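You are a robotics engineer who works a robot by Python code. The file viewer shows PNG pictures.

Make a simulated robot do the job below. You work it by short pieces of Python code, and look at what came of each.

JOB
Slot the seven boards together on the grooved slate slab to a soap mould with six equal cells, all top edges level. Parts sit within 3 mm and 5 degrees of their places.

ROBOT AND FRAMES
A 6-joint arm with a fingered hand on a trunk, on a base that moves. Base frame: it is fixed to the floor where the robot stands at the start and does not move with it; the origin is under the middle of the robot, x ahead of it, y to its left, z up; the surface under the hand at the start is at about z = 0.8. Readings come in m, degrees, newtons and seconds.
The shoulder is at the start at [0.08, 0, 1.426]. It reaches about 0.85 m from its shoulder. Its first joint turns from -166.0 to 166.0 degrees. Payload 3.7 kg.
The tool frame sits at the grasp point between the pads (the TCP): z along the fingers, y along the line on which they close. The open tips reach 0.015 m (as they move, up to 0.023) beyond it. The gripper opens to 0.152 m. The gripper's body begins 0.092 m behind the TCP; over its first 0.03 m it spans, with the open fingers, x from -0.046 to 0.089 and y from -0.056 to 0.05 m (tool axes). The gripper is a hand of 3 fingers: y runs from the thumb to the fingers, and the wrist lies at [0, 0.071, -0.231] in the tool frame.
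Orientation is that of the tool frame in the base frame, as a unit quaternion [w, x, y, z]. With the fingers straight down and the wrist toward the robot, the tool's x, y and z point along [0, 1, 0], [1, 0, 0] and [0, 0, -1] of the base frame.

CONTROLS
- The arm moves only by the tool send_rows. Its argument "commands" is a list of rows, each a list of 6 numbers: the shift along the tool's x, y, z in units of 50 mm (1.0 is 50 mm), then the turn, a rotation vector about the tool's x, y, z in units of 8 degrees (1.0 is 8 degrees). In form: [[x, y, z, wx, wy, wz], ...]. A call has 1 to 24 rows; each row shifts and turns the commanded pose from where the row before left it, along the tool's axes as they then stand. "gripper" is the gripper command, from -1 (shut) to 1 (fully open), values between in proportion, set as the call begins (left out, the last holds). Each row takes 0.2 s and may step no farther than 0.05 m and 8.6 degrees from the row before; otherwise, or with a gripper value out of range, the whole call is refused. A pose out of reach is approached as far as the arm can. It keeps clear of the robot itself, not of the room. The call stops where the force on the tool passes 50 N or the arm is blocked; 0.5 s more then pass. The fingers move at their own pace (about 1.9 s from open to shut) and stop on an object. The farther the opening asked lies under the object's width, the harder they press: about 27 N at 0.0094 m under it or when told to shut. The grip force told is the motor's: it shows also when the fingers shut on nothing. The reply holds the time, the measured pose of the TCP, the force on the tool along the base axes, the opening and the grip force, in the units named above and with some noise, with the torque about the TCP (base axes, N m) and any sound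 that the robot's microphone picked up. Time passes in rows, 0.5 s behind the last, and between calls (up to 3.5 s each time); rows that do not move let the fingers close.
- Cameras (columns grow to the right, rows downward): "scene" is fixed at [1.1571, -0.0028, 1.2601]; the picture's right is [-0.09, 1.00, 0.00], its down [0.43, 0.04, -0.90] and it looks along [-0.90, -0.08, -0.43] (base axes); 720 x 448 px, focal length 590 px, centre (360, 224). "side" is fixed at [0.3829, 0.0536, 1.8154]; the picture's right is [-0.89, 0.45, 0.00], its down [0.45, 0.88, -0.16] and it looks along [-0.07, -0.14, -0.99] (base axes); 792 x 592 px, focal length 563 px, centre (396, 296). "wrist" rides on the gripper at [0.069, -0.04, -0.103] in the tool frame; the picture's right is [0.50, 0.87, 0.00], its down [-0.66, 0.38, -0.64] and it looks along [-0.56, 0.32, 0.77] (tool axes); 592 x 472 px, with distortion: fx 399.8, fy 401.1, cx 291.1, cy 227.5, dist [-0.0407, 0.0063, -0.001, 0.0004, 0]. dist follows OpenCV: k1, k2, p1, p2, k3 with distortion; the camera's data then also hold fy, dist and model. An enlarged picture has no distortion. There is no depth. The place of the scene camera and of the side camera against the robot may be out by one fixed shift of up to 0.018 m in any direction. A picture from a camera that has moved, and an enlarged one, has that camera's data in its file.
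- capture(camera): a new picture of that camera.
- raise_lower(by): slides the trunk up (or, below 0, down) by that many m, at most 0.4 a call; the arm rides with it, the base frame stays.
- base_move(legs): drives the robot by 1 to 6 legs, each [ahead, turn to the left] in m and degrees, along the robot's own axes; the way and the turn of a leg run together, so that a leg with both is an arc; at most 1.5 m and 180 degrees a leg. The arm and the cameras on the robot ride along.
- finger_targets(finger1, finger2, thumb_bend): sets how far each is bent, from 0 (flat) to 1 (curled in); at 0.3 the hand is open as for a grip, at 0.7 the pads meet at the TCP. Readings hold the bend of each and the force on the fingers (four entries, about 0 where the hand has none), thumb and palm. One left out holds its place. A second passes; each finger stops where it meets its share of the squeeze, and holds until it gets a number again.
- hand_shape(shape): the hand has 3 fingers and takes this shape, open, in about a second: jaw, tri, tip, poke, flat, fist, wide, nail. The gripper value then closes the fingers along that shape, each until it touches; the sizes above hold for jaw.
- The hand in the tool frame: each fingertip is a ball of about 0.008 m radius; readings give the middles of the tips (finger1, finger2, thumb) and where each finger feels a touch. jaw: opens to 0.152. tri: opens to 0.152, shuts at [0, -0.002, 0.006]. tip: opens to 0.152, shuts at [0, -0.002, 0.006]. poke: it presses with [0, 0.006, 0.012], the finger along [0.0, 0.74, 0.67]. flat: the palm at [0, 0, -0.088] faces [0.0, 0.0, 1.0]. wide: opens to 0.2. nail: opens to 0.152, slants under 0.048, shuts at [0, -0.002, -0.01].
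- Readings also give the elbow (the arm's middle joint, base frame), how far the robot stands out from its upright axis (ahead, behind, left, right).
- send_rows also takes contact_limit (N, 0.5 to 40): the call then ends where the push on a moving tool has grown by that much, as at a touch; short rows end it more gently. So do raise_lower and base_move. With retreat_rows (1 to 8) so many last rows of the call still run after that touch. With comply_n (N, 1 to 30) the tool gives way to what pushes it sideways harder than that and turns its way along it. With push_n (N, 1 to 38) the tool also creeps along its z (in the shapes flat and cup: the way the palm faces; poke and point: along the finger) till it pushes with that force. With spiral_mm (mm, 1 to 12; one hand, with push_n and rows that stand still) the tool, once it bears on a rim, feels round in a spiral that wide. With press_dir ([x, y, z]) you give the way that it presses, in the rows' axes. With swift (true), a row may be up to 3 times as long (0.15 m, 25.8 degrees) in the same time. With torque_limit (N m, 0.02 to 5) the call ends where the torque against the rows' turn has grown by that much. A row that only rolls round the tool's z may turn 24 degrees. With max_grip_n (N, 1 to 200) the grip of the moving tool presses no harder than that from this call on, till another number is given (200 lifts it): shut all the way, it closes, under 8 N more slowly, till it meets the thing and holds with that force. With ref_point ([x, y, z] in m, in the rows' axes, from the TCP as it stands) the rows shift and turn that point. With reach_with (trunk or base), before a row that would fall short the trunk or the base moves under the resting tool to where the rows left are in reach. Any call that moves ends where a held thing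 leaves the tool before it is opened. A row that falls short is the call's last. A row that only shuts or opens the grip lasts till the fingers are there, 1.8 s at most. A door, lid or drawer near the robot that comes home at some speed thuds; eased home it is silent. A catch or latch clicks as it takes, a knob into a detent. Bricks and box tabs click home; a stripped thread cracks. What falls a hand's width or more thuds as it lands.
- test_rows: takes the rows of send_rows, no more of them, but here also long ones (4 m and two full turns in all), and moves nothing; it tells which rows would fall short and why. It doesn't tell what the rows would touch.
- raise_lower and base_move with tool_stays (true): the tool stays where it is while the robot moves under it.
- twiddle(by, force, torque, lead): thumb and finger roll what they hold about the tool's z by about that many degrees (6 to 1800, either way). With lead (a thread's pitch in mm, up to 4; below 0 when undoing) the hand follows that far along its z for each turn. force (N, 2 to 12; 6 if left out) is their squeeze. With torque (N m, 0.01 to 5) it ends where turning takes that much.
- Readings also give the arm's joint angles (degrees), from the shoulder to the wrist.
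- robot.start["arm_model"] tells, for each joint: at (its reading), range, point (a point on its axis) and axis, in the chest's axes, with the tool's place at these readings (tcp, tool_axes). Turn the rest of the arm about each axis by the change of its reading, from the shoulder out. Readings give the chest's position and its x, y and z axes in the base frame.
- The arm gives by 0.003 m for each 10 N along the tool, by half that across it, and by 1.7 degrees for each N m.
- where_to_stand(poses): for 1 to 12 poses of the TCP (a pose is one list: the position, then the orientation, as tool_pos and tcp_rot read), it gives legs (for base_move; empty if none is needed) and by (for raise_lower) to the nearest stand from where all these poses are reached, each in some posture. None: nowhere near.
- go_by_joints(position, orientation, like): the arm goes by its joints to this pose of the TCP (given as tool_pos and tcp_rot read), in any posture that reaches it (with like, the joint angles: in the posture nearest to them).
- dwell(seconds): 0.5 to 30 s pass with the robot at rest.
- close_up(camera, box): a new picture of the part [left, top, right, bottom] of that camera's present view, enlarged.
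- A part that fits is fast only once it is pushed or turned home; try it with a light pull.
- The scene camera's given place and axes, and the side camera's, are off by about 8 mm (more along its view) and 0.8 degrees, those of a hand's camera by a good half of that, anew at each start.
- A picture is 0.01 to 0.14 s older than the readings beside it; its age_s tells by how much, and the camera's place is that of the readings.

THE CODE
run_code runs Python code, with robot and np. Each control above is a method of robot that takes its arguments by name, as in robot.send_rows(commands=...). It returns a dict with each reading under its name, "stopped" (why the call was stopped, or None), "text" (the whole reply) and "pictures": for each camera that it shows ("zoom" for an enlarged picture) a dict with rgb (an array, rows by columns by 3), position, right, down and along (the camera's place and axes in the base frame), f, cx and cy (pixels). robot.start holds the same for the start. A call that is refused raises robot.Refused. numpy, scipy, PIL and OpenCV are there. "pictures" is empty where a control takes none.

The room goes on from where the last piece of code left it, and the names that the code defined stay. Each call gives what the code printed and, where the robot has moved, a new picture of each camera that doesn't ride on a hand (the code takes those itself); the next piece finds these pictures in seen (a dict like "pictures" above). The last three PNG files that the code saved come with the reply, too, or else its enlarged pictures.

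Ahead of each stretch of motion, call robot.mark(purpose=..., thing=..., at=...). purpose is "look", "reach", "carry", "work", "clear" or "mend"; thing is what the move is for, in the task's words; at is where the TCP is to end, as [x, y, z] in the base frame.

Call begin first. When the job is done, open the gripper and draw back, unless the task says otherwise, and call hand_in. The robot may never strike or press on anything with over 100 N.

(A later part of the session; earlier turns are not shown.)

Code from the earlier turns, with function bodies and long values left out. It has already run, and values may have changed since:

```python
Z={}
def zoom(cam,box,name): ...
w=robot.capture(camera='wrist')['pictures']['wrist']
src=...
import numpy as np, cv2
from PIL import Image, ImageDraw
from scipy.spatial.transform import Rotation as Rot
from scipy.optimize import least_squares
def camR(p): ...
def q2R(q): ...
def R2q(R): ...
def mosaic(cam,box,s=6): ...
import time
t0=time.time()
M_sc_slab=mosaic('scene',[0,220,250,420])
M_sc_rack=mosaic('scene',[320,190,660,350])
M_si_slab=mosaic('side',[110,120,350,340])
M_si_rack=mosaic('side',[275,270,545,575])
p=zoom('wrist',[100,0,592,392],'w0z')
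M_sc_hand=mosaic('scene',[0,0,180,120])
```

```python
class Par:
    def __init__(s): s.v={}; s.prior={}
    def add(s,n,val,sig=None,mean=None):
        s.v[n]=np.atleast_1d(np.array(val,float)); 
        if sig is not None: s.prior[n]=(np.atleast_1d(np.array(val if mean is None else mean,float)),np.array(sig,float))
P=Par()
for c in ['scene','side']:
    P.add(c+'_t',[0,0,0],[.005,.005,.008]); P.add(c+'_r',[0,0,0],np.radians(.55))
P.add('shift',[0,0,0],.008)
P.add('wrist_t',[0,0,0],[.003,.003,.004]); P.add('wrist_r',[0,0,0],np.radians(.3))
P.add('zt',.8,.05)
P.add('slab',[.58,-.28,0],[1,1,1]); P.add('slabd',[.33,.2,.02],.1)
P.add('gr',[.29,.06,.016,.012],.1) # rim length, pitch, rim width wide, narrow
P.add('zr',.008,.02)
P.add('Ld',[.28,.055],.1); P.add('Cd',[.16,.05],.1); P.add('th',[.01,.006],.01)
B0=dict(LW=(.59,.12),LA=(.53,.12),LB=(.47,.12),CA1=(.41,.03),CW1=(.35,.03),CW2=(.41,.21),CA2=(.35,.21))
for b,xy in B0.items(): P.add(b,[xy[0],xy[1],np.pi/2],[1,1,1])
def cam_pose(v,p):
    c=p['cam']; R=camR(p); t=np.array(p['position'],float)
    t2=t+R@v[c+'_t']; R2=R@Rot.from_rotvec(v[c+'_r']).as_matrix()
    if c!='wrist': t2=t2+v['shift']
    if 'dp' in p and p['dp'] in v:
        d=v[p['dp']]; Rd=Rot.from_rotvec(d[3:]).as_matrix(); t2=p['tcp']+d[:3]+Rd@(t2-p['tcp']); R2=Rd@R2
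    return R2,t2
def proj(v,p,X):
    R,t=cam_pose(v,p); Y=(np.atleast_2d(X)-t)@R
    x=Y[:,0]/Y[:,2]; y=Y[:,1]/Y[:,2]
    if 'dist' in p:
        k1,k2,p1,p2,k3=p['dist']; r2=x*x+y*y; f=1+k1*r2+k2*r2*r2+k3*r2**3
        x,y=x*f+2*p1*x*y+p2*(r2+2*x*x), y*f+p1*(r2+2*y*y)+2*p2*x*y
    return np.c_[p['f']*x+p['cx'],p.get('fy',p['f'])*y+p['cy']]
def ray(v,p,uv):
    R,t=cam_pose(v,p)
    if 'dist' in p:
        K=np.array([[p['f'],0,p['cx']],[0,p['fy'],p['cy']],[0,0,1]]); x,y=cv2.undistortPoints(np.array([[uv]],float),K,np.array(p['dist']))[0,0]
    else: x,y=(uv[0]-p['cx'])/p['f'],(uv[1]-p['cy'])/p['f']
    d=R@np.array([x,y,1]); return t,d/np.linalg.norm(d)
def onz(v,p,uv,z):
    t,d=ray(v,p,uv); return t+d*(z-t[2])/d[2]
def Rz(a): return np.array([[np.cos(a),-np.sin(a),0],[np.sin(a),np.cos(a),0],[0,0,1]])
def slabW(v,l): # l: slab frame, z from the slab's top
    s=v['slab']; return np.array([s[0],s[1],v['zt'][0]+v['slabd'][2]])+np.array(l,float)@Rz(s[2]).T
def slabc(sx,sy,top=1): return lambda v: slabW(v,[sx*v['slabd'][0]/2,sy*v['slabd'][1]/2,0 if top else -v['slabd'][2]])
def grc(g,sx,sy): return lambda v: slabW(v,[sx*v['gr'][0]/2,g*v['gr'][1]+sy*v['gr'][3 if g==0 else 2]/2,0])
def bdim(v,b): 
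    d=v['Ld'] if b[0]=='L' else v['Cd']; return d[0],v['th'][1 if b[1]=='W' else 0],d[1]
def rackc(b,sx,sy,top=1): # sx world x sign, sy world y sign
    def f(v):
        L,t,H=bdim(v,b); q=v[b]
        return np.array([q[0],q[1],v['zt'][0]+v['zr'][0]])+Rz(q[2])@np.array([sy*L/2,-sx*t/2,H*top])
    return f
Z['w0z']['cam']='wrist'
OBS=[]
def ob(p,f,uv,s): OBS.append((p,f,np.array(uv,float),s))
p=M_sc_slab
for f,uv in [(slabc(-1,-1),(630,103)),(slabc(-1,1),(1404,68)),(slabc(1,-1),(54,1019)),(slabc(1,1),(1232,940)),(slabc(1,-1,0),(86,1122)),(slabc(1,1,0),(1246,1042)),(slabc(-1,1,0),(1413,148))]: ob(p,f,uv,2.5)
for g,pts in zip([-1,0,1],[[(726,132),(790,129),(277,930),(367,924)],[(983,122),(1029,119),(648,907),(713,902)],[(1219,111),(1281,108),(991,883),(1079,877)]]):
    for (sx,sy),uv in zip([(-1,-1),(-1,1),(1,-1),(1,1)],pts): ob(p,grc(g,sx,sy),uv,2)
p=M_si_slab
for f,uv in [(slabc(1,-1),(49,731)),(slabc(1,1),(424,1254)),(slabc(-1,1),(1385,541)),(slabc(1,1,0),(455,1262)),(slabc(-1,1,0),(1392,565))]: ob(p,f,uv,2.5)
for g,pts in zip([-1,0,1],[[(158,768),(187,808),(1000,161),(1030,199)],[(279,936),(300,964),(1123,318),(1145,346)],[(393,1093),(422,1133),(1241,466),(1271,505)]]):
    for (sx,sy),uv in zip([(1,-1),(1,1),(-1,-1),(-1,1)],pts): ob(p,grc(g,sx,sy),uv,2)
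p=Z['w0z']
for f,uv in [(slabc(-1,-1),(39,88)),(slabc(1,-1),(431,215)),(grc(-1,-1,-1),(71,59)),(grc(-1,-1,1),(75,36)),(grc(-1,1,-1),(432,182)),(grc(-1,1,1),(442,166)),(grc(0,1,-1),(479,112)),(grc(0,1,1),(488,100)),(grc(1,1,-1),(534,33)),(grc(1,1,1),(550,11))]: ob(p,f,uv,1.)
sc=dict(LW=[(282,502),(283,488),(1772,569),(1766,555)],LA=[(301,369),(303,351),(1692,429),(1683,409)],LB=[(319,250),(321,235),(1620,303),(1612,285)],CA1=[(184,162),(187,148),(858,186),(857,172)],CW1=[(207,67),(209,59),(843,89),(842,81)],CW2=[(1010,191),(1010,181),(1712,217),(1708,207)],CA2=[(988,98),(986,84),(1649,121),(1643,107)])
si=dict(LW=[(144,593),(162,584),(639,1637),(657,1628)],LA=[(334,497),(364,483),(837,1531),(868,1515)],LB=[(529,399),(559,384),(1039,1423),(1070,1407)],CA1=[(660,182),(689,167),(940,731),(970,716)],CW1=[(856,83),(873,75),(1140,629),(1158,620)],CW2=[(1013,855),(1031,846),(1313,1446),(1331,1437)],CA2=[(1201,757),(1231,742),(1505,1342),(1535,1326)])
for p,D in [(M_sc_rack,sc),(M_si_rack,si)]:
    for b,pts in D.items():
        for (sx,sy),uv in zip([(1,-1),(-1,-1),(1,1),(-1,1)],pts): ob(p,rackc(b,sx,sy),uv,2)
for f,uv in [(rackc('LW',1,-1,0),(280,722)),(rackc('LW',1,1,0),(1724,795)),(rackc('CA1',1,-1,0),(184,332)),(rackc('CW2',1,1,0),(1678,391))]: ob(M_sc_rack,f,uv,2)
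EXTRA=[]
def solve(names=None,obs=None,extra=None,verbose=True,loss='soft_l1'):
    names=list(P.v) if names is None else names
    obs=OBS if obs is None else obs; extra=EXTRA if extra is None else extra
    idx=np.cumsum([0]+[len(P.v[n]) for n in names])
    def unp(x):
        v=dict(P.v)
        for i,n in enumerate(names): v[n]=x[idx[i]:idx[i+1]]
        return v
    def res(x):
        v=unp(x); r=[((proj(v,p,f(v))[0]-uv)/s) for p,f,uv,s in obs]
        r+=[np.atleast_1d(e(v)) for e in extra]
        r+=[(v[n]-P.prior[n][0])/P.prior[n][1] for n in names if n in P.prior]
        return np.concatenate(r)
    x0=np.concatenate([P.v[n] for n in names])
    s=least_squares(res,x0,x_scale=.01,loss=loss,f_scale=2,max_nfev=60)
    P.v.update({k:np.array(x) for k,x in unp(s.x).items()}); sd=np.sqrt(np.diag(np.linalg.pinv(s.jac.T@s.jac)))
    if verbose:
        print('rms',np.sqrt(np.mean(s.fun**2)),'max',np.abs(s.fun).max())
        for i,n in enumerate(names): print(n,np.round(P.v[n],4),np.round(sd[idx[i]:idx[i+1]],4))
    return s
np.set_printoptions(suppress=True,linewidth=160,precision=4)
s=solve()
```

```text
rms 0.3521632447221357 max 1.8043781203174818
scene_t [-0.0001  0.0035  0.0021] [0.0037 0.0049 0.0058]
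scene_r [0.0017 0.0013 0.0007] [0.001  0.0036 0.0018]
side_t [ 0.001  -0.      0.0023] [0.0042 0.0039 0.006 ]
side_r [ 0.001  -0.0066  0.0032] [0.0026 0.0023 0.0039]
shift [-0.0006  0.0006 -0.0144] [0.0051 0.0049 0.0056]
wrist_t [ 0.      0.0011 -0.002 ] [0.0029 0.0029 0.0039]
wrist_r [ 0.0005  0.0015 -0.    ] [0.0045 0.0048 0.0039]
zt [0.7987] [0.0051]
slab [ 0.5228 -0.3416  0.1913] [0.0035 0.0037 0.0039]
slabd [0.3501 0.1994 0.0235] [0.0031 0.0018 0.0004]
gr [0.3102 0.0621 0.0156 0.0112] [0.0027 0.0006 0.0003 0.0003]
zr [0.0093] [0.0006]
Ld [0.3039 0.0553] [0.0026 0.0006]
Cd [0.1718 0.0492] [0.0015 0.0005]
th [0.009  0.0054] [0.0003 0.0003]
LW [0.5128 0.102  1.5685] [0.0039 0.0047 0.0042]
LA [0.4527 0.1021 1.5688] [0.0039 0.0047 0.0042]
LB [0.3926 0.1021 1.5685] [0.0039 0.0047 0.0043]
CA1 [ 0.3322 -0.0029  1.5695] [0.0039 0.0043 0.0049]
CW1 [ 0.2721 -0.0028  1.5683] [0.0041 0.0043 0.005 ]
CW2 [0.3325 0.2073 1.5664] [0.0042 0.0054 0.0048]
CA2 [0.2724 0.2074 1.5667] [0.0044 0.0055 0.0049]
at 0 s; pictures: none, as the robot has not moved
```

```python
def on_front(b,p,uv):
    v=P.v; L,t,H=bdim(v,b); q=v[b]; R=Rz(q[2]); o=np.array([q[0],q[1],v['zt'][0]+v['zr'][0]])
    c,d=ray(v,p,uv); cl=R.T@(c-o); dl=R.T@d
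    return (cl+dl*(-t/2-cl[1])/dl[1])*1000
for uv in [(367,609),(418,611),(784,628),(818,630),(1191,648),(1224,649),(1604,667),(1658,670),(362,505),(370,514)]: print(uv,on_front('LW',M_sc_rack,uv))
for uv in [(382,473),(429,475),(772,489),(802,490),(1152,506),(1180,508),(1538,524),(1586,526)]: print(uv,on_front('LA',M_sc_rack,uv))
for uv in [(254,248),(297,250),(252,330),(247,335)]: print(uv,on_front('CA1',M_sc_rack,uv))
def crop(p,box,k,name):
    l,t,r,b=box; im=cv2.resize(p['rgb'][t:b,l:r],None,fx=k,fy=k,interpolation=cv2.INTER_CUBIC); Image.fromarray(im).save(name+'.png')
crop(M_sc_slab,[1180,80,1330,180],6,'c1'); crop(M_sc_rack,[170,130,470,380],4,'c2'); crop(M_si_slab,[370,1030,520,1150],6,'c3')
```

```text
(367, 609) [-133.494    -2.7015   29.7373]
(418, 611) [-122.6505   -2.7015   29.8496]
(784, 628) [-45.5645  -2.7015  29.9936]
(818, 630) [-38.4616  -2.7015  29.903 ]
(1191, 648) [38.6864 -2.7015 29.8827]
(1224, 649) [45.4327 -2.7015 30.0259]
(1604, 667) [122.5806  -2.7015  30.0864]
(1658, 670) [133.4557  -2.7015  29.9878]
(362, 505) [-134.9377   -2.7015   55.2505]
(370, 514) [-133.2261   -2.7015   53.1563]
(382, 473) [-133.3241   -4.5179   29.5399]
(429, 475) [-122.6374   -4.5179   29.5675]
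(772, 489) [-45.3537  -4.5179  29.921 ]
(802, 490) [-38.6564  -4.5179  30.0098]
(1152, 506) [38.8894 -4.5179 29.9232]
(1180, 508) [45.0618 -4.5179 29.7313]
(1538, 524) [123.0363  -4.5179  29.7389]
(1586, 526) [133.3909  -4.5179  29.7769]
(254, 248) [-67.6293  -4.5179  25.4907]
(297, 250) [-56.4473  -4.5179  25.4029]
(252, 330) [-68.1169  -4.5179   1.4595]
(247, 335) [-69.4322  -4.5179  -0.0834]
at 0 s; pictures: c1.png, c2.png, c3.png
```

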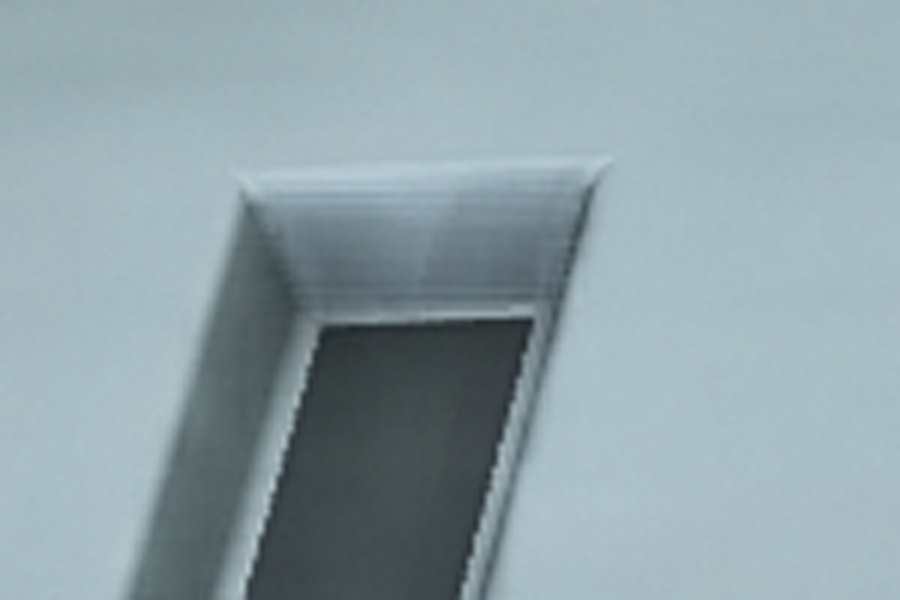

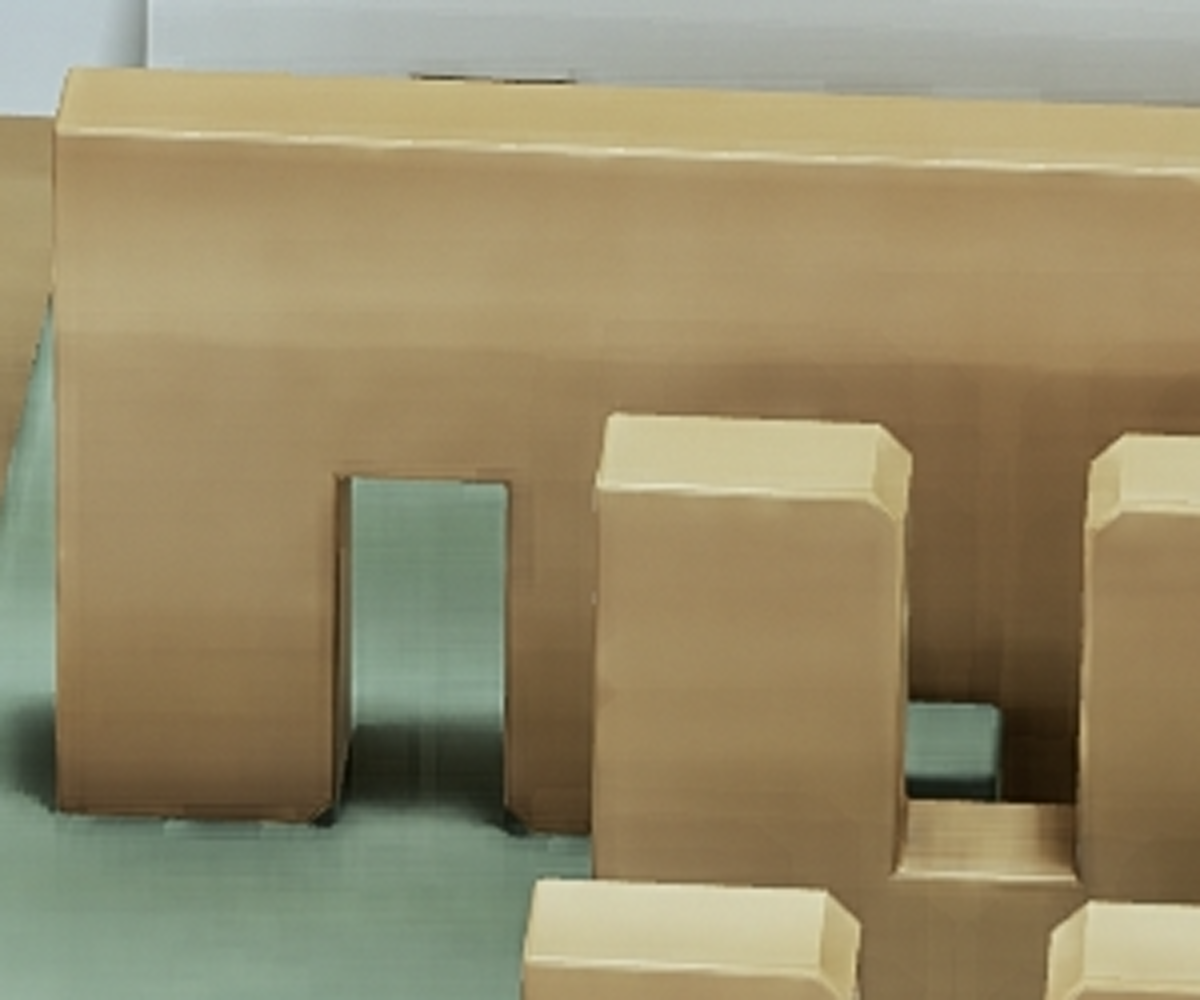

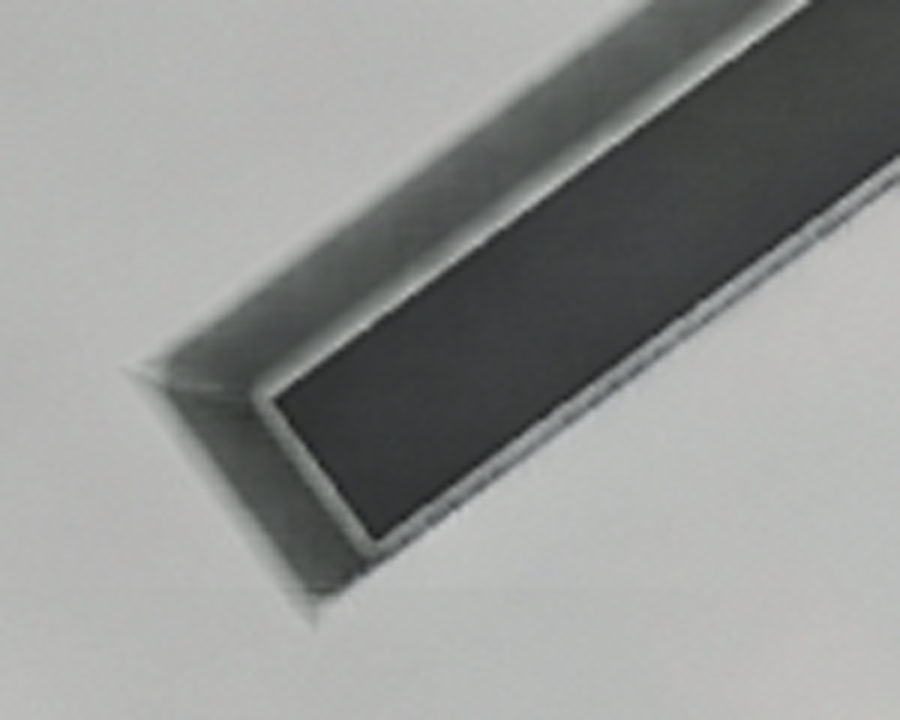

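```python
def circ(p,X,r,dr,col=(255,0,0),v=None):
    v=P.v if v is None else v
    R,t=cam_pose(v,p); d=X-t; d/=np.linalg.norm(d); a=np.cross(d,[0.1,0.2,1]); a/=np.linalg.norm(a); b=np.cross(d,a)
    th=np.linspace(0,2*np.pi,40); uv=proj(v,p,X+r*(np.outer(np.cos(th),a)+np.outer(np.sin(th),b)))-.5
    dr.line([tuple(u) for u in uv],fill=col,width=1)
def tipsW(r):
    return np.array(r['tool_pos'])+np.array(r['fingertips'])@q2R(r['tcp_rot']).T
def showtips(p,r,name,box=None):
    im=Image.fromarray(p['rgb']); dr=ImageDraw.Draw(im)
    for X in tipsW(r): circ(p,X,.008,dr)
    if box: im=im.crop(box)
    im.save(name+'.png')
r0=robot.start
showtips(M_sc_hand,r0,'c1'); showtips(M_si_slab,r0,'c2',(200,0,800,600)); Z['w0']['cam']='wrist'; showtips(Z['w0'],r0,'c3')
AM=r0['arm_model']
def FK(q,chest=None):
    chest=np.array(r0['chest position']) if chest is None else np.array(chest)
    R=np.eye(3); t=np.zeros(3); pts=[]
    for i in range(7):
        ax=np.array(AM['axis'][i]); pt=np.array(AM['point'][i])
        pts.append(R@pt+t+chest)
        if np.linalg.norm(ax)<.5: continue
        Ri=Rot.from_rotvec(ax/np.linalg.norm(ax)*np.radians(q[i]-AM['at'][i])).as_matrix()
        t=t+R@(pt-Ri@pt); R=R@Ri
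    return R@np.array(AM['tcp'])+t+chest, R@np.array(AM['tool_axes']).T, np.array(pts)
def Rdown(yaw): # yaw: direction of tool x in base, deg
    a=np.radians(yaw); x=np.array([np.cos(a),np.sin(a),0]); z=np.array([0,0,-1.]); return np.c_[x,np.cross(z,x),z]
def IK(pos,R,q0,chest=None):
    ii=[0,1,3,4,5,6]
    def f(x):
        q=np.zeros(7); q[ii]=x; p,Rr,_=FK(q,chest); return np.r_[(p-pos)*10,Rot.from_matrix(Rr@R.T).as_rotvec()]
    s=least_squares(f,np.array(q0)[ii]); q=np.zeros(7); q[ii]=s.x; return q,np.linalg.norm(s.fun)
print(AM['range'])
q=AM['at']
for pos,yaw in [((.476,-.367,1.08),90),((.45,.1,.93),90),((.513,.1,.85),90),((.39,.1,.85),90),((.33,0,.85),90),((.27,0,.85),90),((.27,.207,.85),90),((.45,-.1,.95),50),((.53,-.4,.86),11),((.51,-.28,.86),11),((.65,-.32,.86),101),((.4,-.365,.86),101),((.53,-.4,.86),150),((.53,-.4,.86),191)]:
    q,e=IK(np.array(pos),Rdown(yaw),q); print(pos,yaw,np.round(q,1),round(e,4))
```

```text
[[-164.0, 164.0], [-66.0, 124.0], [0.0, 0.0], [2.0, 147.0], [-164.0, 164.0], [-115.0, 55.0], [-172.0, 172.0]]
(0.476, -0.367, 1.08) 90 [  38.2   77.8    0.     2.8  -25.4 -111.9  -41.2] 0.0
(0.45, 0.1, 0.93) 90 [-12.8  80.    0.  -47.9   8.6 -71.5   7.1] 0.0
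(0.513, 0.1, 0.85) 90 [ -11.2   49.9    0.    13.5    7.3 -100.4   10.1] 0.0451
(0.39, 0.1, 0.85) 90 [-14.7  69.2   0.  -48.1  10.8 -60.6   6. ] 0.0
(0.33, 0, 0.85) 90 [  0.   70.4   0.  -65.6  -0.  -44.8  -0. ] 0.0
(0.27, 0, 0.85) 90 [  0.   68.8   0.  -76.7  -0.  -32.1  -0. ] 0.0
(0.27, 0.207, 0.85) 90 [-38.5  70.5   0.  -63.   33.8 -46.    6.4] 0.0
(0.45, -0.1, 0.95) 50 [ 19.   83.7   0.  -52.6  14.2 -69.7  11.4] 0.0
(0.53, -0.4, 0.86) 11 [ 44.5  52.5   0.   13.5  21.4 -72.1  26. ] 0.5748
(0.51, -0.28, 0.86) 11 [ 37.9  51.9   0.   13.5  24.8 -86.7  34.6] 0.203
(0.65, -0.32, 0.86) 101 [ 27.1  52.2   0.   13.5 -24.1 -61.9 -26.2] 0.8075
(0.4, -0.365, 0.86) 101 [ 42.3  51.1   0.   13.5 -30.9 -87.9 -45.5] 0.0627
(0.53, -0.4, 0.86) 150 [ 36.5  50.9   0.   13.5 -47.7 -51.5 -69.1] 0.3481
(0.53, -0.4, 0.86) 191 [  38.    50.3    0.    13.5  -47.3  -31.7 -104.6] 0.185
at 0 s; pictures: c1.png, c2.png, c3.png
```

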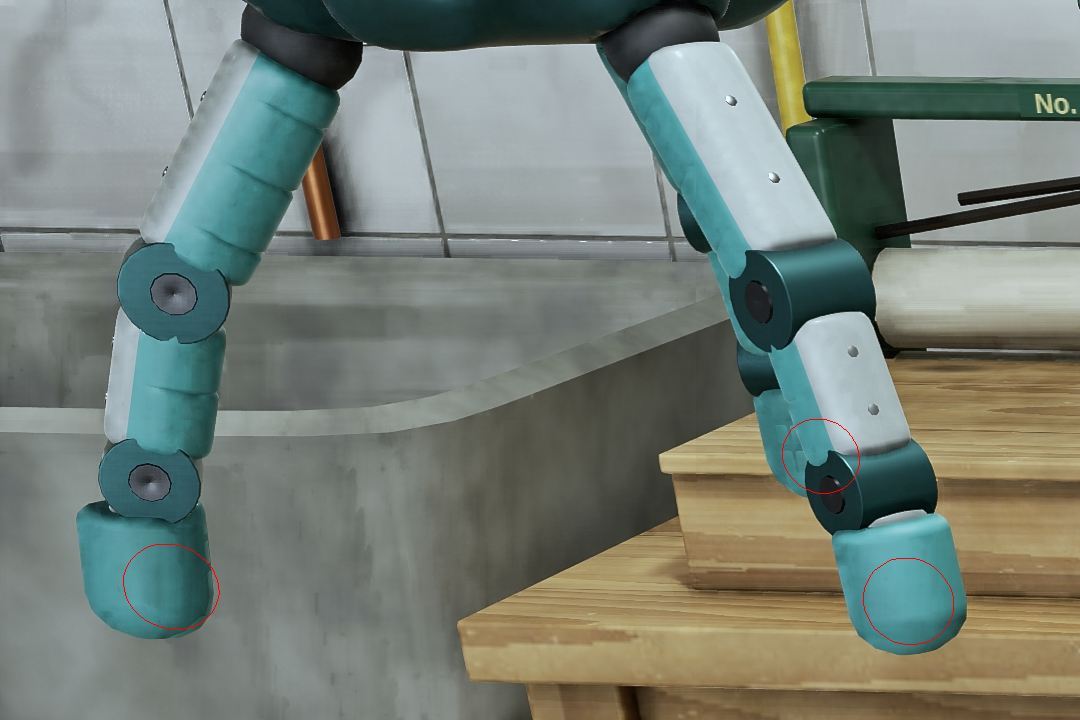

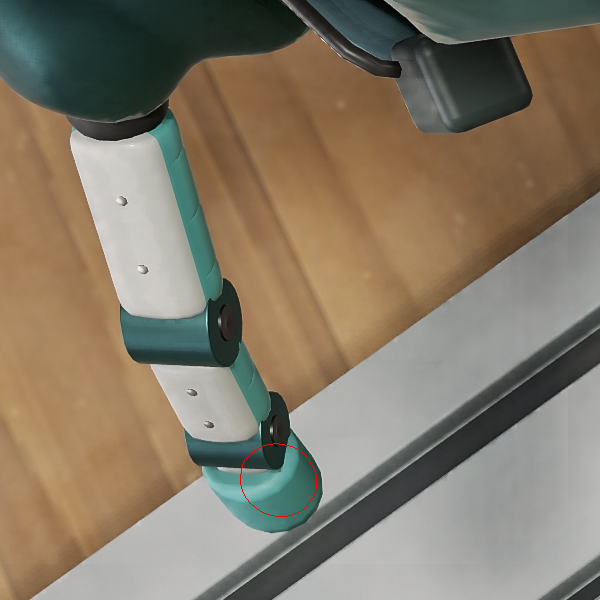

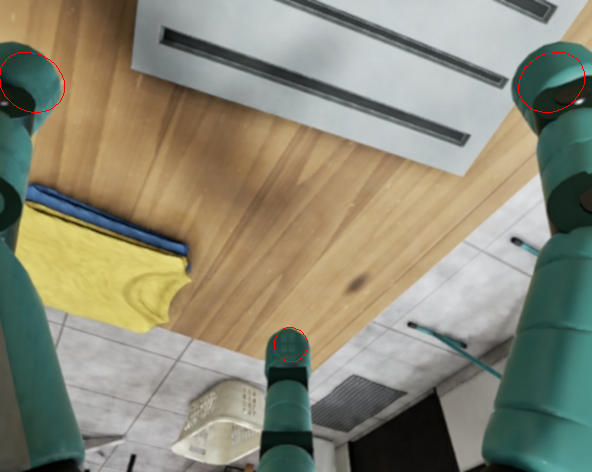

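```python
ii=[0,1,3,4,5,6]
LO=np.array(AM['range'])[ii,0]; HI=np.array(AM['range'])[ii,1]
AX=[np.array(a)/max(np.linalg.norm(a),1e-9) for a in AM['axis']]; PT=np.array(AM['point'])
def rod(a,th):
    K=np.array([[0,-a[2],a[1]],[a[2],0,-a[0]],[-a[1],a[0],0]]); return np.eye(3)+np.sin(th)*K+(1-np.cos(th))*K@K
TA=np.array(AM['tool_axes']).T; TC=np.array(AM['tcp']); AT=np.array(AM['at'])
def FKJ(x):
    R=np.eye(3); t=np.zeros(3); ps=[]; axs=[]
    for k,i in enumerate(ii):
        ps.append(R@PT[i]+t); axs.append(R@AX[i]); Ri=rod(AX[i],np.radians(x[k]-AT[i])); t=t+R@(PT[i]-Ri@PT[i]); R=R@Ri
    p=R@TC+t; ps=np.array(ps); axs=np.array(axs)
    return p,R@TA,np.r_[np.cross(axs,p-ps).T,axs.T],ps
def IKb(pos,R,x0,chest,head=0,free=False):
    Rh=Rz(np.radians(head)); pos=Rh.T@(np.array(pos)-chest); R=Rh.T@R; x=np.array(x0,float)
    W=np.array([1,1,1,.3,.3,.3])
    for it in range(60):
        p,Rr,J,ps=FKJ(x); e=np.r_[pos-p,Rot.from_matrix(R@Rr.T).as_rotvec()]*W
        if np.linalg.norm(e)<1e-4: break
        J=J*W[:,None]; d=np.degrees(np.linalg.solve(J.T@J+1e-4*np.eye(6),J.T@e)); d*=min(1,15/np.abs(d).max()); x=x+d
        if not free: x=np.clip(x,LO,HI)
    return x,np.linalg.norm(e),ps@Rh.T+chest
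def seed(pos,chest,head=0): 
    d=Rz(np.radians(-head))@(np.array(pos)-chest); return [-np.degrees(np.arctan2(d[1],d[0]-.08)),30,50,0,-100,0]
KP=dict(LW=(.513,.102,90),LB=(.393,.102,90),CA1=(.332,-.003,90),CW1=(.272,-.003,90),CW2=(.332,.207,90),CA2=(.272,.207,90),G1=(.535,-.403,11),G3=(.511,-.281,11),G1b=(.535,-.403,191),G3b=(.511,-.281,191),X4=(.648,-.317,101),X1=(.397,-.366,101))
for cz in [1.425,1.35,1.28,1.2,1.12]:
    print('chest',cz)
    for n,(x,y,yaw) in KP.items():
        o=[]
        for z in (.86,.94):
            ch=np.array([0,0,cz]); q,e,ps=IKb((x,y,z),Rdown(yaw),seed((x,y,z),ch),ch,free=True); o.append(f'{np.round(q).astype(int)} e{e:.3f} elb{ps[2][2]:.2f}')
        print('  ',n,*o)
```

```text
chest 1.425
   LW [ -11   48   20    8 -107   11] e0.006 elb1.25 [ -11   41   52   10 -132   15] e0.000 elb1.19
   LB [ -15   17   76   13 -132   20] e0.000 elb1.11 [ -15   18   92   18 -148   27] e0.000 elb1.11
   CA1 [   1    4   94   -1 -138   -1] e0.000 elb1.09 [   1    6  109   -1 -155   -1] e0.000 elb1.09
   CW1 [   1   -6  105   -1 -139   -1] e0.000 elb1.08 [   1   -4  121   -1 -157   -2] e0.000 elb1.08
   CW2 [ -33   15   80   26 -127   42] e0.000 elb1.10 [ -33   16   96   34 -142   54] e0.000 elb1.11
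   CA2 [ -38    6   92   30 -127   50] e0.000 elb1.09 [ -38    8  107   40 -141   64] e0.000 elb1.09
   G1 [  45   54   20   18 -103   31] e0.124 elb1.29 [  45   60   20   19 -110   34] e0.095 elb1.32
   G3 [  38   51   20   24 -100   38] e0.047 elb1.27 [ 38  65   1  25 -97  37] e0.012 elb1.28
   G1b [  37   58    1  -43  -33 -109] e0.043 elb1.24 [  37   59   13  -36  -47 -119] e0.002 elb1.28
   G3b [  27   32   51  -35  -61 -117] e0.000 elb1.16 [  27   31   71  -31  -77 -128] e0.000 elb1.15
   X4 [  26   55   20  -18 -102  -33] e0.156 elb1.29 [  26   61   20  -20 -109  -35] e0.129 elb1.33
   X1 [ 42  54   8 -31 -88 -45] e0.014 elb1.22 [  42   44   47  -34 -113  -61] e0.000 elb1.20
chest 1.35
   LW [ -11   41   51   10 -131   15] e0.000 elb1.12 [ -11   42   66   14 -147   20] e0.000 elb1.12
   LB [ -15   18   91   18 -147   27] e0.000 elb1.04 [ -15   23  103   32 -162   42] e0.000 elb1.05
   CA1 [   1    6  108   -1 -154   -1] e0.000 elb1.01 [   1   12  120   -2 -172   -3] e0.000 elb1.02
   CW1 [   1   -4  120   -1 -156   -2] e0.000 elb1.01 [   1    3  132   -5 -175   -5] e0.000 elb1.01
   CW2 [ -33   16   95   33 -141   53] e0.000 elb1.03 [ -33   21  106   50 -153   73] e0.000 elb1.04
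   CA2 [ -38    8  106   39 -141   63] e0.000 elb1.02 [ -38   13  117   58 -152   86] e0.000 elb1.03
   G1 [  45   60   20   19 -109   34] e0.096 elb1.24 [  45   65   23   21 -118   37] e0.073 elb1.27
   G3 [  38   62    8   25 -100   38] e0.016 elb1.19 [  38   56   38   30 -122   50] e0.000 elb1.19
   G1b [  37   61   10  -37  -45 -117] e0.004 elb1.20 [  37   52   47  -27  -69 -135] e0.000 elb1.17
   G3b [  27   31   70  -32  -76 -127] e0.000 elb1.07 [  27   34   83  -30  -89 -135] e0.000 elb1.09
   X4 [  26   61   20  -20 -108  -35] e0.130 elb1.25 [  26   67   20  -21 -115  -38] e0.109 elb1.29
   X1 [  42   44   45  -34 -112  -60] e0.000 elb1.13 [  42   44   63  -40 -126  -72] e0.000 elb1.13
chest 1.28
   LW [ -11   42   65   13 -145   20] e0.000 elb1.05 [ -11   46   74   20 -158   28] e0.000 elb1.07
   LB [ -15   22  102   29 -160   39] e0.000 elb0.98 [ -15   29  109   74 -170   85] e0.000 elb1.00
   CA1 [   1   11  119   -2 -169   -2] e0.000 elb0.95 [   1   20  127    3 -187    3] e0.000 elb0.97
   CW1 [   1    2  131   -3 -172   -4] e0.000 elb0.94 [   1   13  139    2 -192    1] e0.000 elb0.96
   CW2 [ -33   20  105   47 -152   70] e0.000 elb0.97 [ -33   27  113   77 -159  102] e0.000 elb0.99
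   CA2 [ -38   13  116   55 -151   82] e0.000 elb0.95 [ -38   21  124   87 -157  118] e0.000 elb0.98
   G1 [  45   64   22   21 -116   36] e0.076 elb1.20 [  45   80    3   20 -113   35] e0.059 elb1.21
   G3 [  38   56   35   29 -120   49] e0.000 elb1.12 [  38   57   50   36 -134   60] e0.000 elb1.13
   G1b [  37   52   45  -28  -67 -134] e0.000 elb1.10 [  37   54   57  -26  -80 -141] e0.000 elb1.11
   G3b [  27   33   82  -31  -88 -134] e0.000 elb1.01 [  27   39   89  -31  -99 -141] e0.000 elb1.04
   X4 [  26   66   20  -21 -114  -38] e0.111 elb1.21 [  25   70   27  -24 -121  -43] e0.090 elb1.23
   X1 [  42   44   61  -39 -124  -70] e0.000 elb1.06 [  42   48   71  -46 -135  -82] e0.000 elb1.08
chest 1.2
   LW [ -11   46   74   20 -158   28] e0.000 elb0.99 [ -11   53   78   39 -168   47] e0.000 elb1.02
   LB [ -15   29  109   74 -170   85] e0.000 elb0.92 [ -15   39  113  138 -166  150] e0.000 elb0.96
   CA1 [   1   20  127    3 -187    3] e0.000 elb0.89 [   1   32  130    1 -203    0] e0.000 elb0.93
   CW1 [   1   13  139    2 -192    1] e0.000 elb0.88 [   1   28  144    1 -212    0] e0.000 elb0.92
   CW2 [ -33   27  113   77 -159  102] e0.000 elb0.91 [ -33   38  116  113 -158  141] e0.000 elb0.95
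   CA2 [ -38   21  124   87 -157  118] e0.000 elb0.90 [ -38   33  128  120 -153  154] e0.000 elb0.93
   G1 [  45   80    3   20 -113   35] e0.059 elb1.13 [  45   79   19   24 -128   42] e0.055 elb1.21
   G3 [  38   57   50   36 -134   60] e0.000 elb1.05 [  38   63   56   44 -143   71] e0.000 elb1.08
   G1b [  37   54   57  -26  -80 -141] e0.000 elb1.03 [  37   60   62  -25  -90 -146] e0.000 elb1.06
   G3b [  27   39   89  -31  -99 -141] e0.000 elb0.96 [  27   47   93  -33 -109 -147] e0.000 elb0.99
   X4 [  25   70   27  -24 -121  -43] e0.090 elb1.15 [  25   84    9  -22 -120  -40] e0.091 elb1.16
   X1 [  42   48   71  -46 -135  -82] e0.000 elb1.00 [  42   55   75  -56 -142  -95] e0.000 elb1.03
chest 1.12
   LW [ -11   53   78   39 -168   47] e0.000 elb0.94 [ -11   62   78   85 -173   94] e0.000 elb0.99
   LB [ -15   39  113  138 -166  150] e0.000 elb0.88 [ -15   51  112  156 -156  169] e0.000 elb0.93
   CA1 [   1   32  130    1 -203    0] e0.000 elb0.85 [   1   47  130    1 -217    0] e0.000 elb0.91
   CW1 [   1   28  144    1 -212    0] e0.000 elb0.84 [   1   46  143    1 -229    0] e0.000 elb0.91
   CW2 [ -33   38  116  113 -158  141] e0.000 elb0.87 [ -33   50  116  134 -151  163] e0.000 elb0.93
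   CA2 [ -38   33  128  120 -153  154] e0.000 elb0.85 [ -38   47  127  137 -144  174] e0.000 elb0.91
   G1 [  45   79   19   24 -128   42] e0.055 elb1.13 [  45   92    6   23 -128   41] e0.058 elb1.13
   G3 [  38   63   56   44 -143   71] e0.000 elb1.00 [  38   71   55   52 -148   81] e0.000 elb1.04
   G1b [  37   60   62  -25  -90 -146] e0.000 elb0.98 [  37   69   61  -26  -97 -149] e0.000 elb1.03
   G3b [  27   47   93  -33 -109 -147] e0.000 elb0.91 [  27   57   93  -35 -117 -153] e0.000 elb0.96
   X4 [  25   84    9  -22 -120  -40] e0.091 elb1.08 [  25   85   21  -25 -134  -46] e0.094 elb1.16
   X1 [  42   55   75  -56 -142  -95] e0.000 elb0.95 [  42   64   74  -66 -146 -107] e0.000 elb1.00
at 0 s; pictures: none, as the robot has not moved
```

```python
KP2=dict(LW=(.513,.102,270),LA=(.453,.102,270),LB=(.393,.102,270),CA1=(.332,-.003,270),CW1=(.272,-.003,270),CW2=(.332,.207,270),CA2=(.272,.207,270),G1b=(.535,-.403,191),G3b=(.511,-.281,191),X4=(.648,-.317,281),X3=(.564,-.334,281),X1=(.397,-.366,281))
for cz in [1.425,1.35,1.28]:
    print('chest',cz)
    for n,(x,y,yaw) in KP2.items():
        o=[]
        for z in (.86,.94):
            ch=np.array([0,0,cz]); sd=seed((x,y,z),ch); sd[4]=-60; sd[5]=-170; q,e,ps=IKb((x,y,z),Rdown(yaw),sd,ch,free=True); o.append(f'{np.round(q).astype(int)} e{e:.3f} elb{ps[2][2]:.2f}')
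        print('  ',n,*o)
def pose(x,y,z,yaw): return [x,y,z]+R2q(Rdown(yaw))
r=robot.where_to_stand(poses=[pose(x,y,.86,yaw) for x,y,yaw in KP2.values()]); print(r['text'])
```

```text
chest 1.425
   LW [ -16   13   82  -12  -57 -161] e0.000 elb1.10 [ -16   15   97  -10  -74 -165] e0.000 elb1.10
   LA [ -19    3   95  -14  -61 -159] e0.000 elb1.09 [ -19    6  110  -12  -77 -163] e0.000 elb1.09
   LB [ -23   -6  106  -16  -63 -155] e0.000 elb1.08 [ -23   -4  121  -15  -80 -160] e0.000 elb1.08
   CA1 [   1  -20  117    1  -57 -181] e0.000 elb1.09 [   1  -18  133    1  -76 -181] e0.000 elb1.09
   CW1 [   1  -30  123    1  -53 -182] e0.000 elb1.11 [   2  -29  140    1  -71 -181] e0.000 elb1.11
   CW2 [ -49   -4  103  -30  -73 -129] e0.000 elb1.08 [ -49   -2  119  -29  -88 -138] e0.000 elb1.08
   CA2 [ -60  -10  109  -34  -79 -120] e0.000 elb1.08 [ -60   -7  125  -34  -93 -130] e0.000 elb1.08
   G1b [  37   47   25  -33  -44 -122] e0.041 elb1.25 [  37   59   13  -36  -47 -119] e0.002 elb1.28
   G3b [  27   32   51  -35  -61 -117] e0.000 elb1.16 [  27   31   71  -31  -77 -128] e0.000 elb1.15
   X4 [  33   51   22   29  -44 -237] e0.085 elb1.27 [  33   63    8   35  -44 -242] e0.045 elb1.27
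   X3 [  40   49   21   38  -48 -250] e0.033 elb1.26 [  40   50   34   35  -61 -242] e0.000 elb1.23
   X1 [  57   29   58   38  -73 -255] e0.000 elb1.14 [  57   28   76   37  -87 -244] e0.000 elb1.14
chest 1.35
   LW [ -16   15   97  -11  -73 -165] e0.000 elb1.03 [ -16   20  108  -10  -88 -168] e0.000 elb1.04
   LA [ -19    5  109  -12  -76 -163] e0.000 elb1.01 [ -19   11  121  -12  -93 -166] e0.000 elb1.02
   LB [ -23   -4  120  -15  -79 -159] e0.000 elb1.01 [ -23    3  132  -15  -97 -164] e0.000 elb1.01
   CA1 [   1  -18  132    1  -74 -181] e0.000 elb1.01 [   1  -10  146    1  -96 -181] e0.000 elb1.01
   CW1 [   2  -29  139    1  -70 -182] e0.000 elb1.04 [   2  -22  154    1  -92 -181] e0.000 elb1.02
   CW2 [ -49   -2  118  -29  -87 -137] e0.000 elb1.01 [ -49    5  130  -30 -103 -146] e0.000 elb1.01
   CA2 [ -60   -8  124  -34  -93 -129] e0.000 elb1.01 [ -60   -1  136  -36 -109 -140] e0.000 elb1.01
   G1b [  37   57   17  -35  -48 -120] e0.004 elb1.21 [  37   52   47  -27  -69 -135] e0.000 elb1.17
   G3b [  27   31   70  -32  -76 -127] e0.000 elb1.07 [  27   34   83  -30  -89 -135] e0.000 elb1.09
   X4 [  33   64    6   35  -43 -243] e0.047 elb1.19 [  34   62   25   30  -59 -233] e0.017 elb1.26
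   X3 [  40   51   31   35  -59 -243] e0.000 elb1.16 [  40   48   54   31  -77 -231] e0.000 elb1.15
   X1 [  57   28   75   37  -87 -245] e0.000 elb1.06 [  57   31   87   37  -99 -235] e0.000 elb1.08
chest 1.28
   LW [ -16   19  107  -10  -86 -167] e0.000 elb0.97 [ -16   26  114  -10 -102 -170] e0.000 elb0.99
   LA [ -19   10  119  -12  -91 -166] e0.000 elb0.95 [ -19   20  127  -12 -108 -169] e0.000 elb0.97
   LB [ -23    2  131  -14  -94 -163] e0.000 elb0.94 [ -23   13  139  -16 -114 -169] e0.000 elb0.96
   CA1 [   1  -12  144    1  -93 -181] e0.000 elb0.94 [   1    3  155    1 -118 -180] e0.000 elb0.94
   CW1 [   1  -24  152    1  -89 -181] e0.000 elb0.95 [   2   -6  166    1 -120 -181] e0.000 elb0.94
   CW2 [ -49    4  128  -30 -101 -145] e0.000 elb0.94 [ -49   14  137  -33 -118 -156] e0.000 elb0.96
   CA2 [ -60   -2  135  -35 -107 -139] e0.000 elb0.94 [ -60   10  144  -41 -123 -153] e0.000 elb0.95
   G1b [  37   52   45  -28  -67 -134] e0.000 elb1.10 [  37   54   57  -26  -80 -141] e0.000 elb1.11
   G3b [  27   33   82  -31  -88 -134] e0.000 elb1.01 [  27   39   90  -31  -99 -141] e0.000 elb1.04
   X4 [  34   62   23   31  -58 -234] e0.020 elb1.19 [  34   74   13   31  -60 -234] e0.001 elb1.22
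   X3 [  40   48   52   31  -75 -232] e0.000 elb1.08 [  40   51   63   30  -87 -225] e0.000 elb1.09
   X1 [  57   31   86   37  -97 -237] e0.000 elb1.00 [  57   37   94   39 -108 -228] e0.000 elb1.03
legs: [[0.0, -63.4], [0.1677, 0.0], [0.0, 63.4]]
by: -0.1
at 0 s; pictures: scene, side
```

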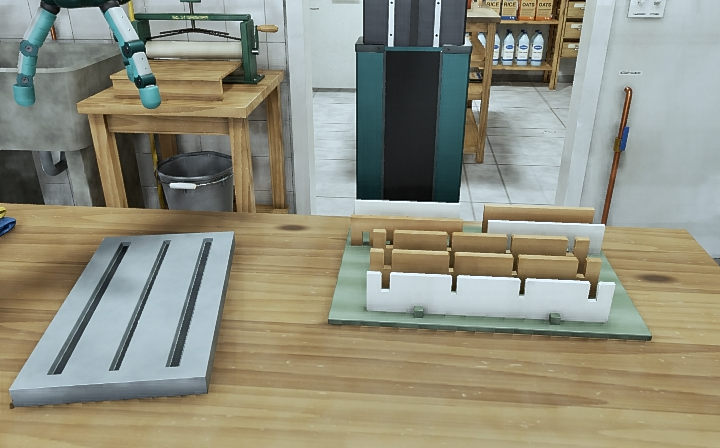

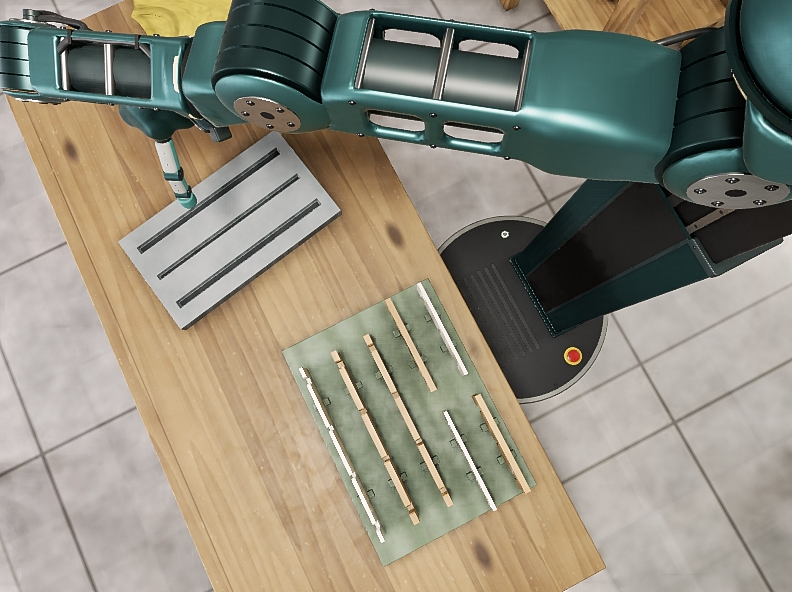

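```python
def margin(x,y,z,yaw,sh,cz,tilt=0):
    ch=np.array([sh[0]-.08,sh[1],cz]); sd=seed((x,y,z),ch); az=-sd[0]
    rel=((yaw-90-az)+180)%360-180; sd[5]=-rel; sd[4]=-90; sd[3]=-35*np.sin(np.radians(rel))
    R=Rdown(yaw)@Rot.from_rotvec([0,np.radians(tilt),0]).as_matrix()
    q,e,ps=IKb((x,y,z),R,sd,ch,free=True)
    m=min(q[1]+66,q[2]-25,147-q[2],q[4]+115,-q[4]-15,172-abs(q[5]))
    return (m if e<1e-3 else -100*e-10),q
T=dict(LW=(.513,.102,270),LB=(.393,.102,270),G1=(.535,-.403,191),G3=(.511,-.281,191),
 CA1=(.332,-.003,90),CW1=(.272,-.003,90),CW2=(.332,.207,90),CA2=(.272,.207,90),X4=(.648,-.317,281),X1=(.397,-.366,281))
for sx in [.08,.13]:
  for sy in [-.2,-.25,-.3]:
    for cz in [1.40,1.44,1.47]:
        print(sx,sy,cz,' '.join(f'{n}:{margin(x,y,.857,yaw,(sx,sy),cz)[0]:.0f}/{margin(x,y,.93,yaw,(sx,sy),cz)[0]:.0f}' for n,(x,y,yaw) in T.items()))
```

```text
0.08 -0.2 1.4 LW:31/32 LB:41/28 G1:36/29 G3:28/16 CA1:-17/-30 CW1:-17/-30 CW2:-5/-3 CA2:8/-5 X4:2/22 X1:39/25
0.08 -0.2 1.44 LW:17/36 LB:48/35 G1:23/36 G3:35/23 CA1:-9/-23 CW1:-10/-23 CW2:-12/6 CA2:7/1 X4:-12/19 X1:44/33
0.08 -0.2 1.47 LW:-10/32 LB:42/40 G1:7/36 G3:31/28 CA1:-3/-18 CW1:-4/-18 CW2:-14/-1 CA2:-11/7 X4:-14/5 X1:47/39
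0.08 -0.25 1.4 LW:13/35 LB:42/29 G1:37/25 G3:24/12 CA1:-12/-25 CW1:-12/-25 CW2:-13/-10 CA2:-11/4 X4:13/15 X1:31/25
0.08 -0.25 1.44 LW:-11/25 LB:37/36 G1:28/31 G3:31/19 CA1:-4/-18 CW1:-5/-18 CW2:-15/-12 CA2:-13/10 X4:-11/18 X1:35/28
0.08 -0.25 1.47 LW:-13/14 LB:27/41 G1:16/36 G3:30/23 CA1:2/-13 CW1:1/-13 CW2:-17/-13 CA2:-14/-10 X4:-13/14 X1:39/31
0.08 -0.3 1.4 LW:-12/15 LB:32/32 G1:32/20 G3:20/9 CA1:-7/-19 CW1:-7/-19 CW2:-16/-14 CA2:-14/-11 X4:13/8 X1:22/17
0.08 -0.3 1.44 LW:-14/-10 LB:18/39 G1:31/27 G3:28/15 CA1:2/-13 CW1:0/-13 CW2:-18/-15 CA2:-16/-13 X4:-10/11 X1:25/20
0.08 -0.3 1.47 LW:-16/-12 LB:-3/33 G1:20/32 G3:27/20 CA1:10/-7 CW1:6/-8 CW2:-20/-16 CA2:-18/-14 X4:-13/13 X1:28/22
0.13 -0.2 1.4 LW:41/34 LB:36/23 G1:38/26 G3:25/13 CA1:-17/-30 CW1:-15/-27 CW2:9/-5 CA2:7/-5 X4:26/20 X1:36/22
0.13 -0.2 1.44 LW:35/38 LB:43/30 G1:42/32 G3:32/19 CA1:-10/-23 CW1:-8/-21 CW2:1/2 CA2:16/1 X4:20/23 X1:43/29
0.13 -0.2 1.47 LW:24/41 LB:49/35 G1:33/38 G3:37/24 CA1:-4/-18 CW1:-2/-16 CW2:-11/8 CA2:9/6 X4:1/26 X1:48/35
0.13 -0.25 1.4 LW:32/38 LB:36/24 G1:33/21 G3:20/9 CA1:-13/-25 CW1:-11/-22 CW2:-11/4 CA2:14/2 X4:18/14 X1:33/19
0.13 -0.25 1.44 LW:18/40 LB:44/31 G1:40/28 G3:27/15 CA1:-5/-18 CW1:-3/-16 CW2:-13/5 CA2:-11/10 X4:23/16 X1:41/26
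0.13 -0.25 1.47 LW:-5/33 LB:37/36 G1:37/33 G3:32/20 CA1:1/-13 CW1:2/-11 CW2:-15/-11 CA2:-13/15 X4:12/18 X1:45/32
0.13 -0.3 1.4 LW:9/33 LB:39/26 G1:28/16 G3:16/4 CA1:-7/-19 CW1:-6/-17 CW2:-14/-11 CA2:-12/7 X4:11/7 X1:26/16
0.13 -0.3 1.44 LW:-11/23 LB:30/33 G1:35/23 G3:22/11 CA1:0/-13 CW1:1/-11 CW2:-16/-13 CA2:-14/-11 X4:14/9 X1:30/23
0.13 -0.3 1.47 LW:-13/11 LB:18/38 G1:40/28 G3:28/15 CA1:7/-8 CW1:7/-6 CW2:-18/-14 CA2:-16/-12 X4:16/10 X1:33/26
at 0 s; pictures: none, as the robot has not moved
```

```python
CB=dict(CA1=(.332,-.003),CW1=(.272,-.003),CW2=(.332,.207),CA2=(.272,.207))
XS=dict(X1=(.397,-.366),X2=(.482,-.35),X3=(.564,-.334),X4=(.648,-.317))
import itertools
def mm(xy,yaw,sh,cz,t,zs=(.857,.925)): return min(margin(xy[0],xy[1],z,yaw,sh,cz,t)[0] for z in zs)
for sh in [(.13,-.2),(.13,-.25),(.13,-.3)]:
  for cz in [1.42,1.47]:
    for t in [0,10,20,30]:
        print(sh,cz,t,' '.join(f'{n}:{mm(xy,90,sh,cz,t):.0f}' for n,xy in CB.items()),'|',' '.join(f'{n}:{mm(xy,281,sh,cz,t):.0f}' for n,xy in XS.items()))
print()
for sh in [(.13,-.06),(.13,-.12)]:
  for cz in [1.36,1.42,1.47]:
    for t in [0,-15,-30]:
        print(sh,cz,t,' '.join(f'{n}:{mm(xy,270,sh,cz,t):.0f}' for n,xy in CB.items()),'|',' '.join(f'{n}:{mm(xy,101,sh,cz,t):.0f}' for n,xy in XS.items()))
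```

```text
(0.13, -0.2) 1.42 0 CA1:-26 CW1:-23 CW2:-1 CA2:-1 | X1:27 X2:30 X3:24 X4:22
(0.13, -0.2) 1.42 10 CA1:-23 CW1:-20 CW2:0 CA2:2 | X1:24 X2:30 X3:24 X4:20
(0.13, -0.2) 1.42 20 CA1:-21 CW1:-17 CW2:4 CA2:6 | X1:22 X2:28 X3:22 X4:15
(0.13, -0.2) 1.42 30 CA1:-18 CW1:-15 CW2:8 CA2:11 | X1:23 X2:22 X3:14 X4:5
(0.13, -0.2) 1.47 0 CA1:-17 CW1:-15 CW2:-11 CA2:7 | X1:36 X2:34 X3:29 X4:1
(0.13, -0.2) 1.47 10 CA1:-15 CW1:-12 CW2:8 CA2:10 | X1:34 X2:33 X3:26 X4:13
(0.13, -0.2) 1.47 20 CA1:-12 CW1:-9 CW2:12 CA2:14 | X1:29 X2:27 X3:22 X4:12
(0.13, -0.2) 1.47 30 CA1:-11 CW1:-8 CW2:15 CA2:18 | X1:17 X2:18 X3:8 X4:-10
(0.13, -0.25) 1.42 0 CA1:-21 CW1:-18 CW2:-12 CA2:1 | X1:24 X2:22 X3:17 X4:15
(0.13, -0.25) 1.42 10 CA1:-18 CW1:-15 CW2:5 CA2:8 | X1:20 X2:21 X3:16 X4:13
(0.13, -0.25) 1.42 20 CA1:-15 CW1:-11 CW2:10 CA2:12 | X1:19 X2:17 X3:11 X4:6
(0.13, -0.25) 1.42 30 CA1:-11 CW1:-7 CW2:14 CA2:16 | X1:13 X2:7 X3:3 X4:-5
(0.13, -0.25) 1.47 0 CA1:-12 CW1:-10 CW2:-15 CA2:-13 | X1:33 X2:26 X3:21 X4:12
(0.13, -0.25) 1.47 10 CA1:-10 CW1:-7 CW2:-12 CA2:-7 | X1:30 X2:23 X3:17 X4:13
(0.13, -0.25) 1.47 20 CA1:-7 CW1:-3 CW2:-10 CA2:18 | X1:26 X2:16 X3:9 X4:0
(0.13, -0.25) 1.47 30 CA1:-4 CW1:-0 CW2:4 CA2:24 | X1:8 X2:1 X3:-5 X4:-21
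(0.13, -0.3) 1.42 0 CA1:-16 CW1:-14 CW2:-15 CA2:-13 | X1:20 X2:14 X3:10 X4:8
(0.13, -0.3) 1.42 10 CA1:-12 CW1:-10 CW2:-13 CA2:-11 | X1:18 X2:12 X3:8 X4:5
(0.13, -0.3) 1.42 20 CA1:-9 CW1:-5 CW2:-11 CA2:16 | X1:8 X2:4 X3:1 X4:-3
(0.13, -0.3) 1.42 30 CA1:-5 CW1:-1 CW2:6 CA2:22 | X1:-7 X2:-6 X3:-7 X4:-14
(0.13, -0.3) 1.47 0 CA1:-7 CW1:-6 CW2:-18 CA2:-16 | X1:26 X2:17 X3:13 X4:11
(0.13, -0.3) 1.47 10 CA1:-4 CW1:-2 CW2:-16 CA2:-13 | X1:20 X2:12 X3:8 X4:4
(0.13, -0.3) 1.47 20 CA1:-1 CW1:2 CW2:-14 CA2:-11 | X1:6 X2:1 X3:-3 X4:-12
(0.13, -0.3) 1.47 30 CA1:2 CW1:6 CW2:-12 CA2:-12 | X1:-15 X2:-13 X3:-16 X4:-34

(0.13, -0.06) 1.36 0 CA1:-0 CW1:-6 CW2:11 CA2:5 | X1:-18 X2:-16 X3:-12 X4:-18
(0.13, -0.06) 1.36 -15 CA1:-5 CW1:-8 CW2:17 CA2:12 | X1:-13 X2:-13 X3:-7 X4:-16
(0.13, -0.06) 1.36 -30 CA1:-23 CW1:-38 CW2:13 CA2:9 | X1:-6 X2:-8 X3:-5 X4:-14
(0.13, -0.06) 1.42 0 CA1:11 CW1:6 CW2:22 CA2:15 | X1:-9 X2:-5 X3:-15 X4:-20
(0.13, -0.06) 1.42 -15 CA1:-9 CW1:-12 CW2:26 CA2:22 | X1:-5 X2:-4 X3:-12 X4:-18
(0.13, -0.06) 1.42 -30 CA1:-32 CW1:-47 CW2:24 CA2:20 | X1:2 X2:0 X3:-11 X4:-17
(0.13, -0.06) 1.47 0 CA1:18 CW1:17 CW2:31 CA2:24 | X1:-0 X2:-12 X3:-17 X4:-22
(0.13, -0.06) 1.47 -15 CA1:-13 CW1:-17 CW2:36 CA2:32 | X1:3 X2:-7 X3:-15 X4:-20
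(0.13, -0.06) 1.47 -30 CA1:-40 CW1:-55 CW2:22 CA2:28 | X1:9 X2:8 X3:-14 X4:-20
(0.13, -0.12) 1.36 0 CA1:4 CW1:-1 CW2:12 CA2:6 | X1:-25 X2:-23 X3:-14 X4:-16
(0.13, -0.12) 1.36 -15 CA1:1 CW1:-4 CW2:22 CA2:16 | X1:-20 X2:-20 X3:-14 X4:-14
(0.13, -0.12) 1.36 -30 CA1:-1 CW1:-4 CW2:21 CA2:17 | X1:-13 X2:-15 X3:-11 X4:-14
(0.13, -0.12) 1.42 0 CA1:15 CW1:11 CW2:21 CA2:15 | X1:-16 X2:-13 X3:-13 X4:-18
(0.13, -0.12) 1.42 -15 CA1:13 CW1:8 CW2:33 CA2:27 | X1:-11 X2:-11 X3:-11 X4:-17
(0.13, -0.12) 1.42 -30 CA1:-9 CW1:-13 CW2:31 CA2:27 | X1:-6 X2:-7 X3:-10 X4:-16
(0.13, -0.12) 1.47 0 CA1:25 CW1:21 CW2:30 CA2:23 | X1:-7 X2:-10 X3:-15 X4:-21
(0.13, -0.12) 1.47 -15 CA1:22 CW1:19 CW2:43 CA2:36 | X1:-4 X2:-2 X3:-14 X4:-19
(0.13, -0.12) 1.47 -30 CA1:-17 CW1:-22 CW2:27 CA2:34 | X1:1 X2:1 X3:-13 X4:-19
at 0 s; pictures: none, as the robot has not moved
```

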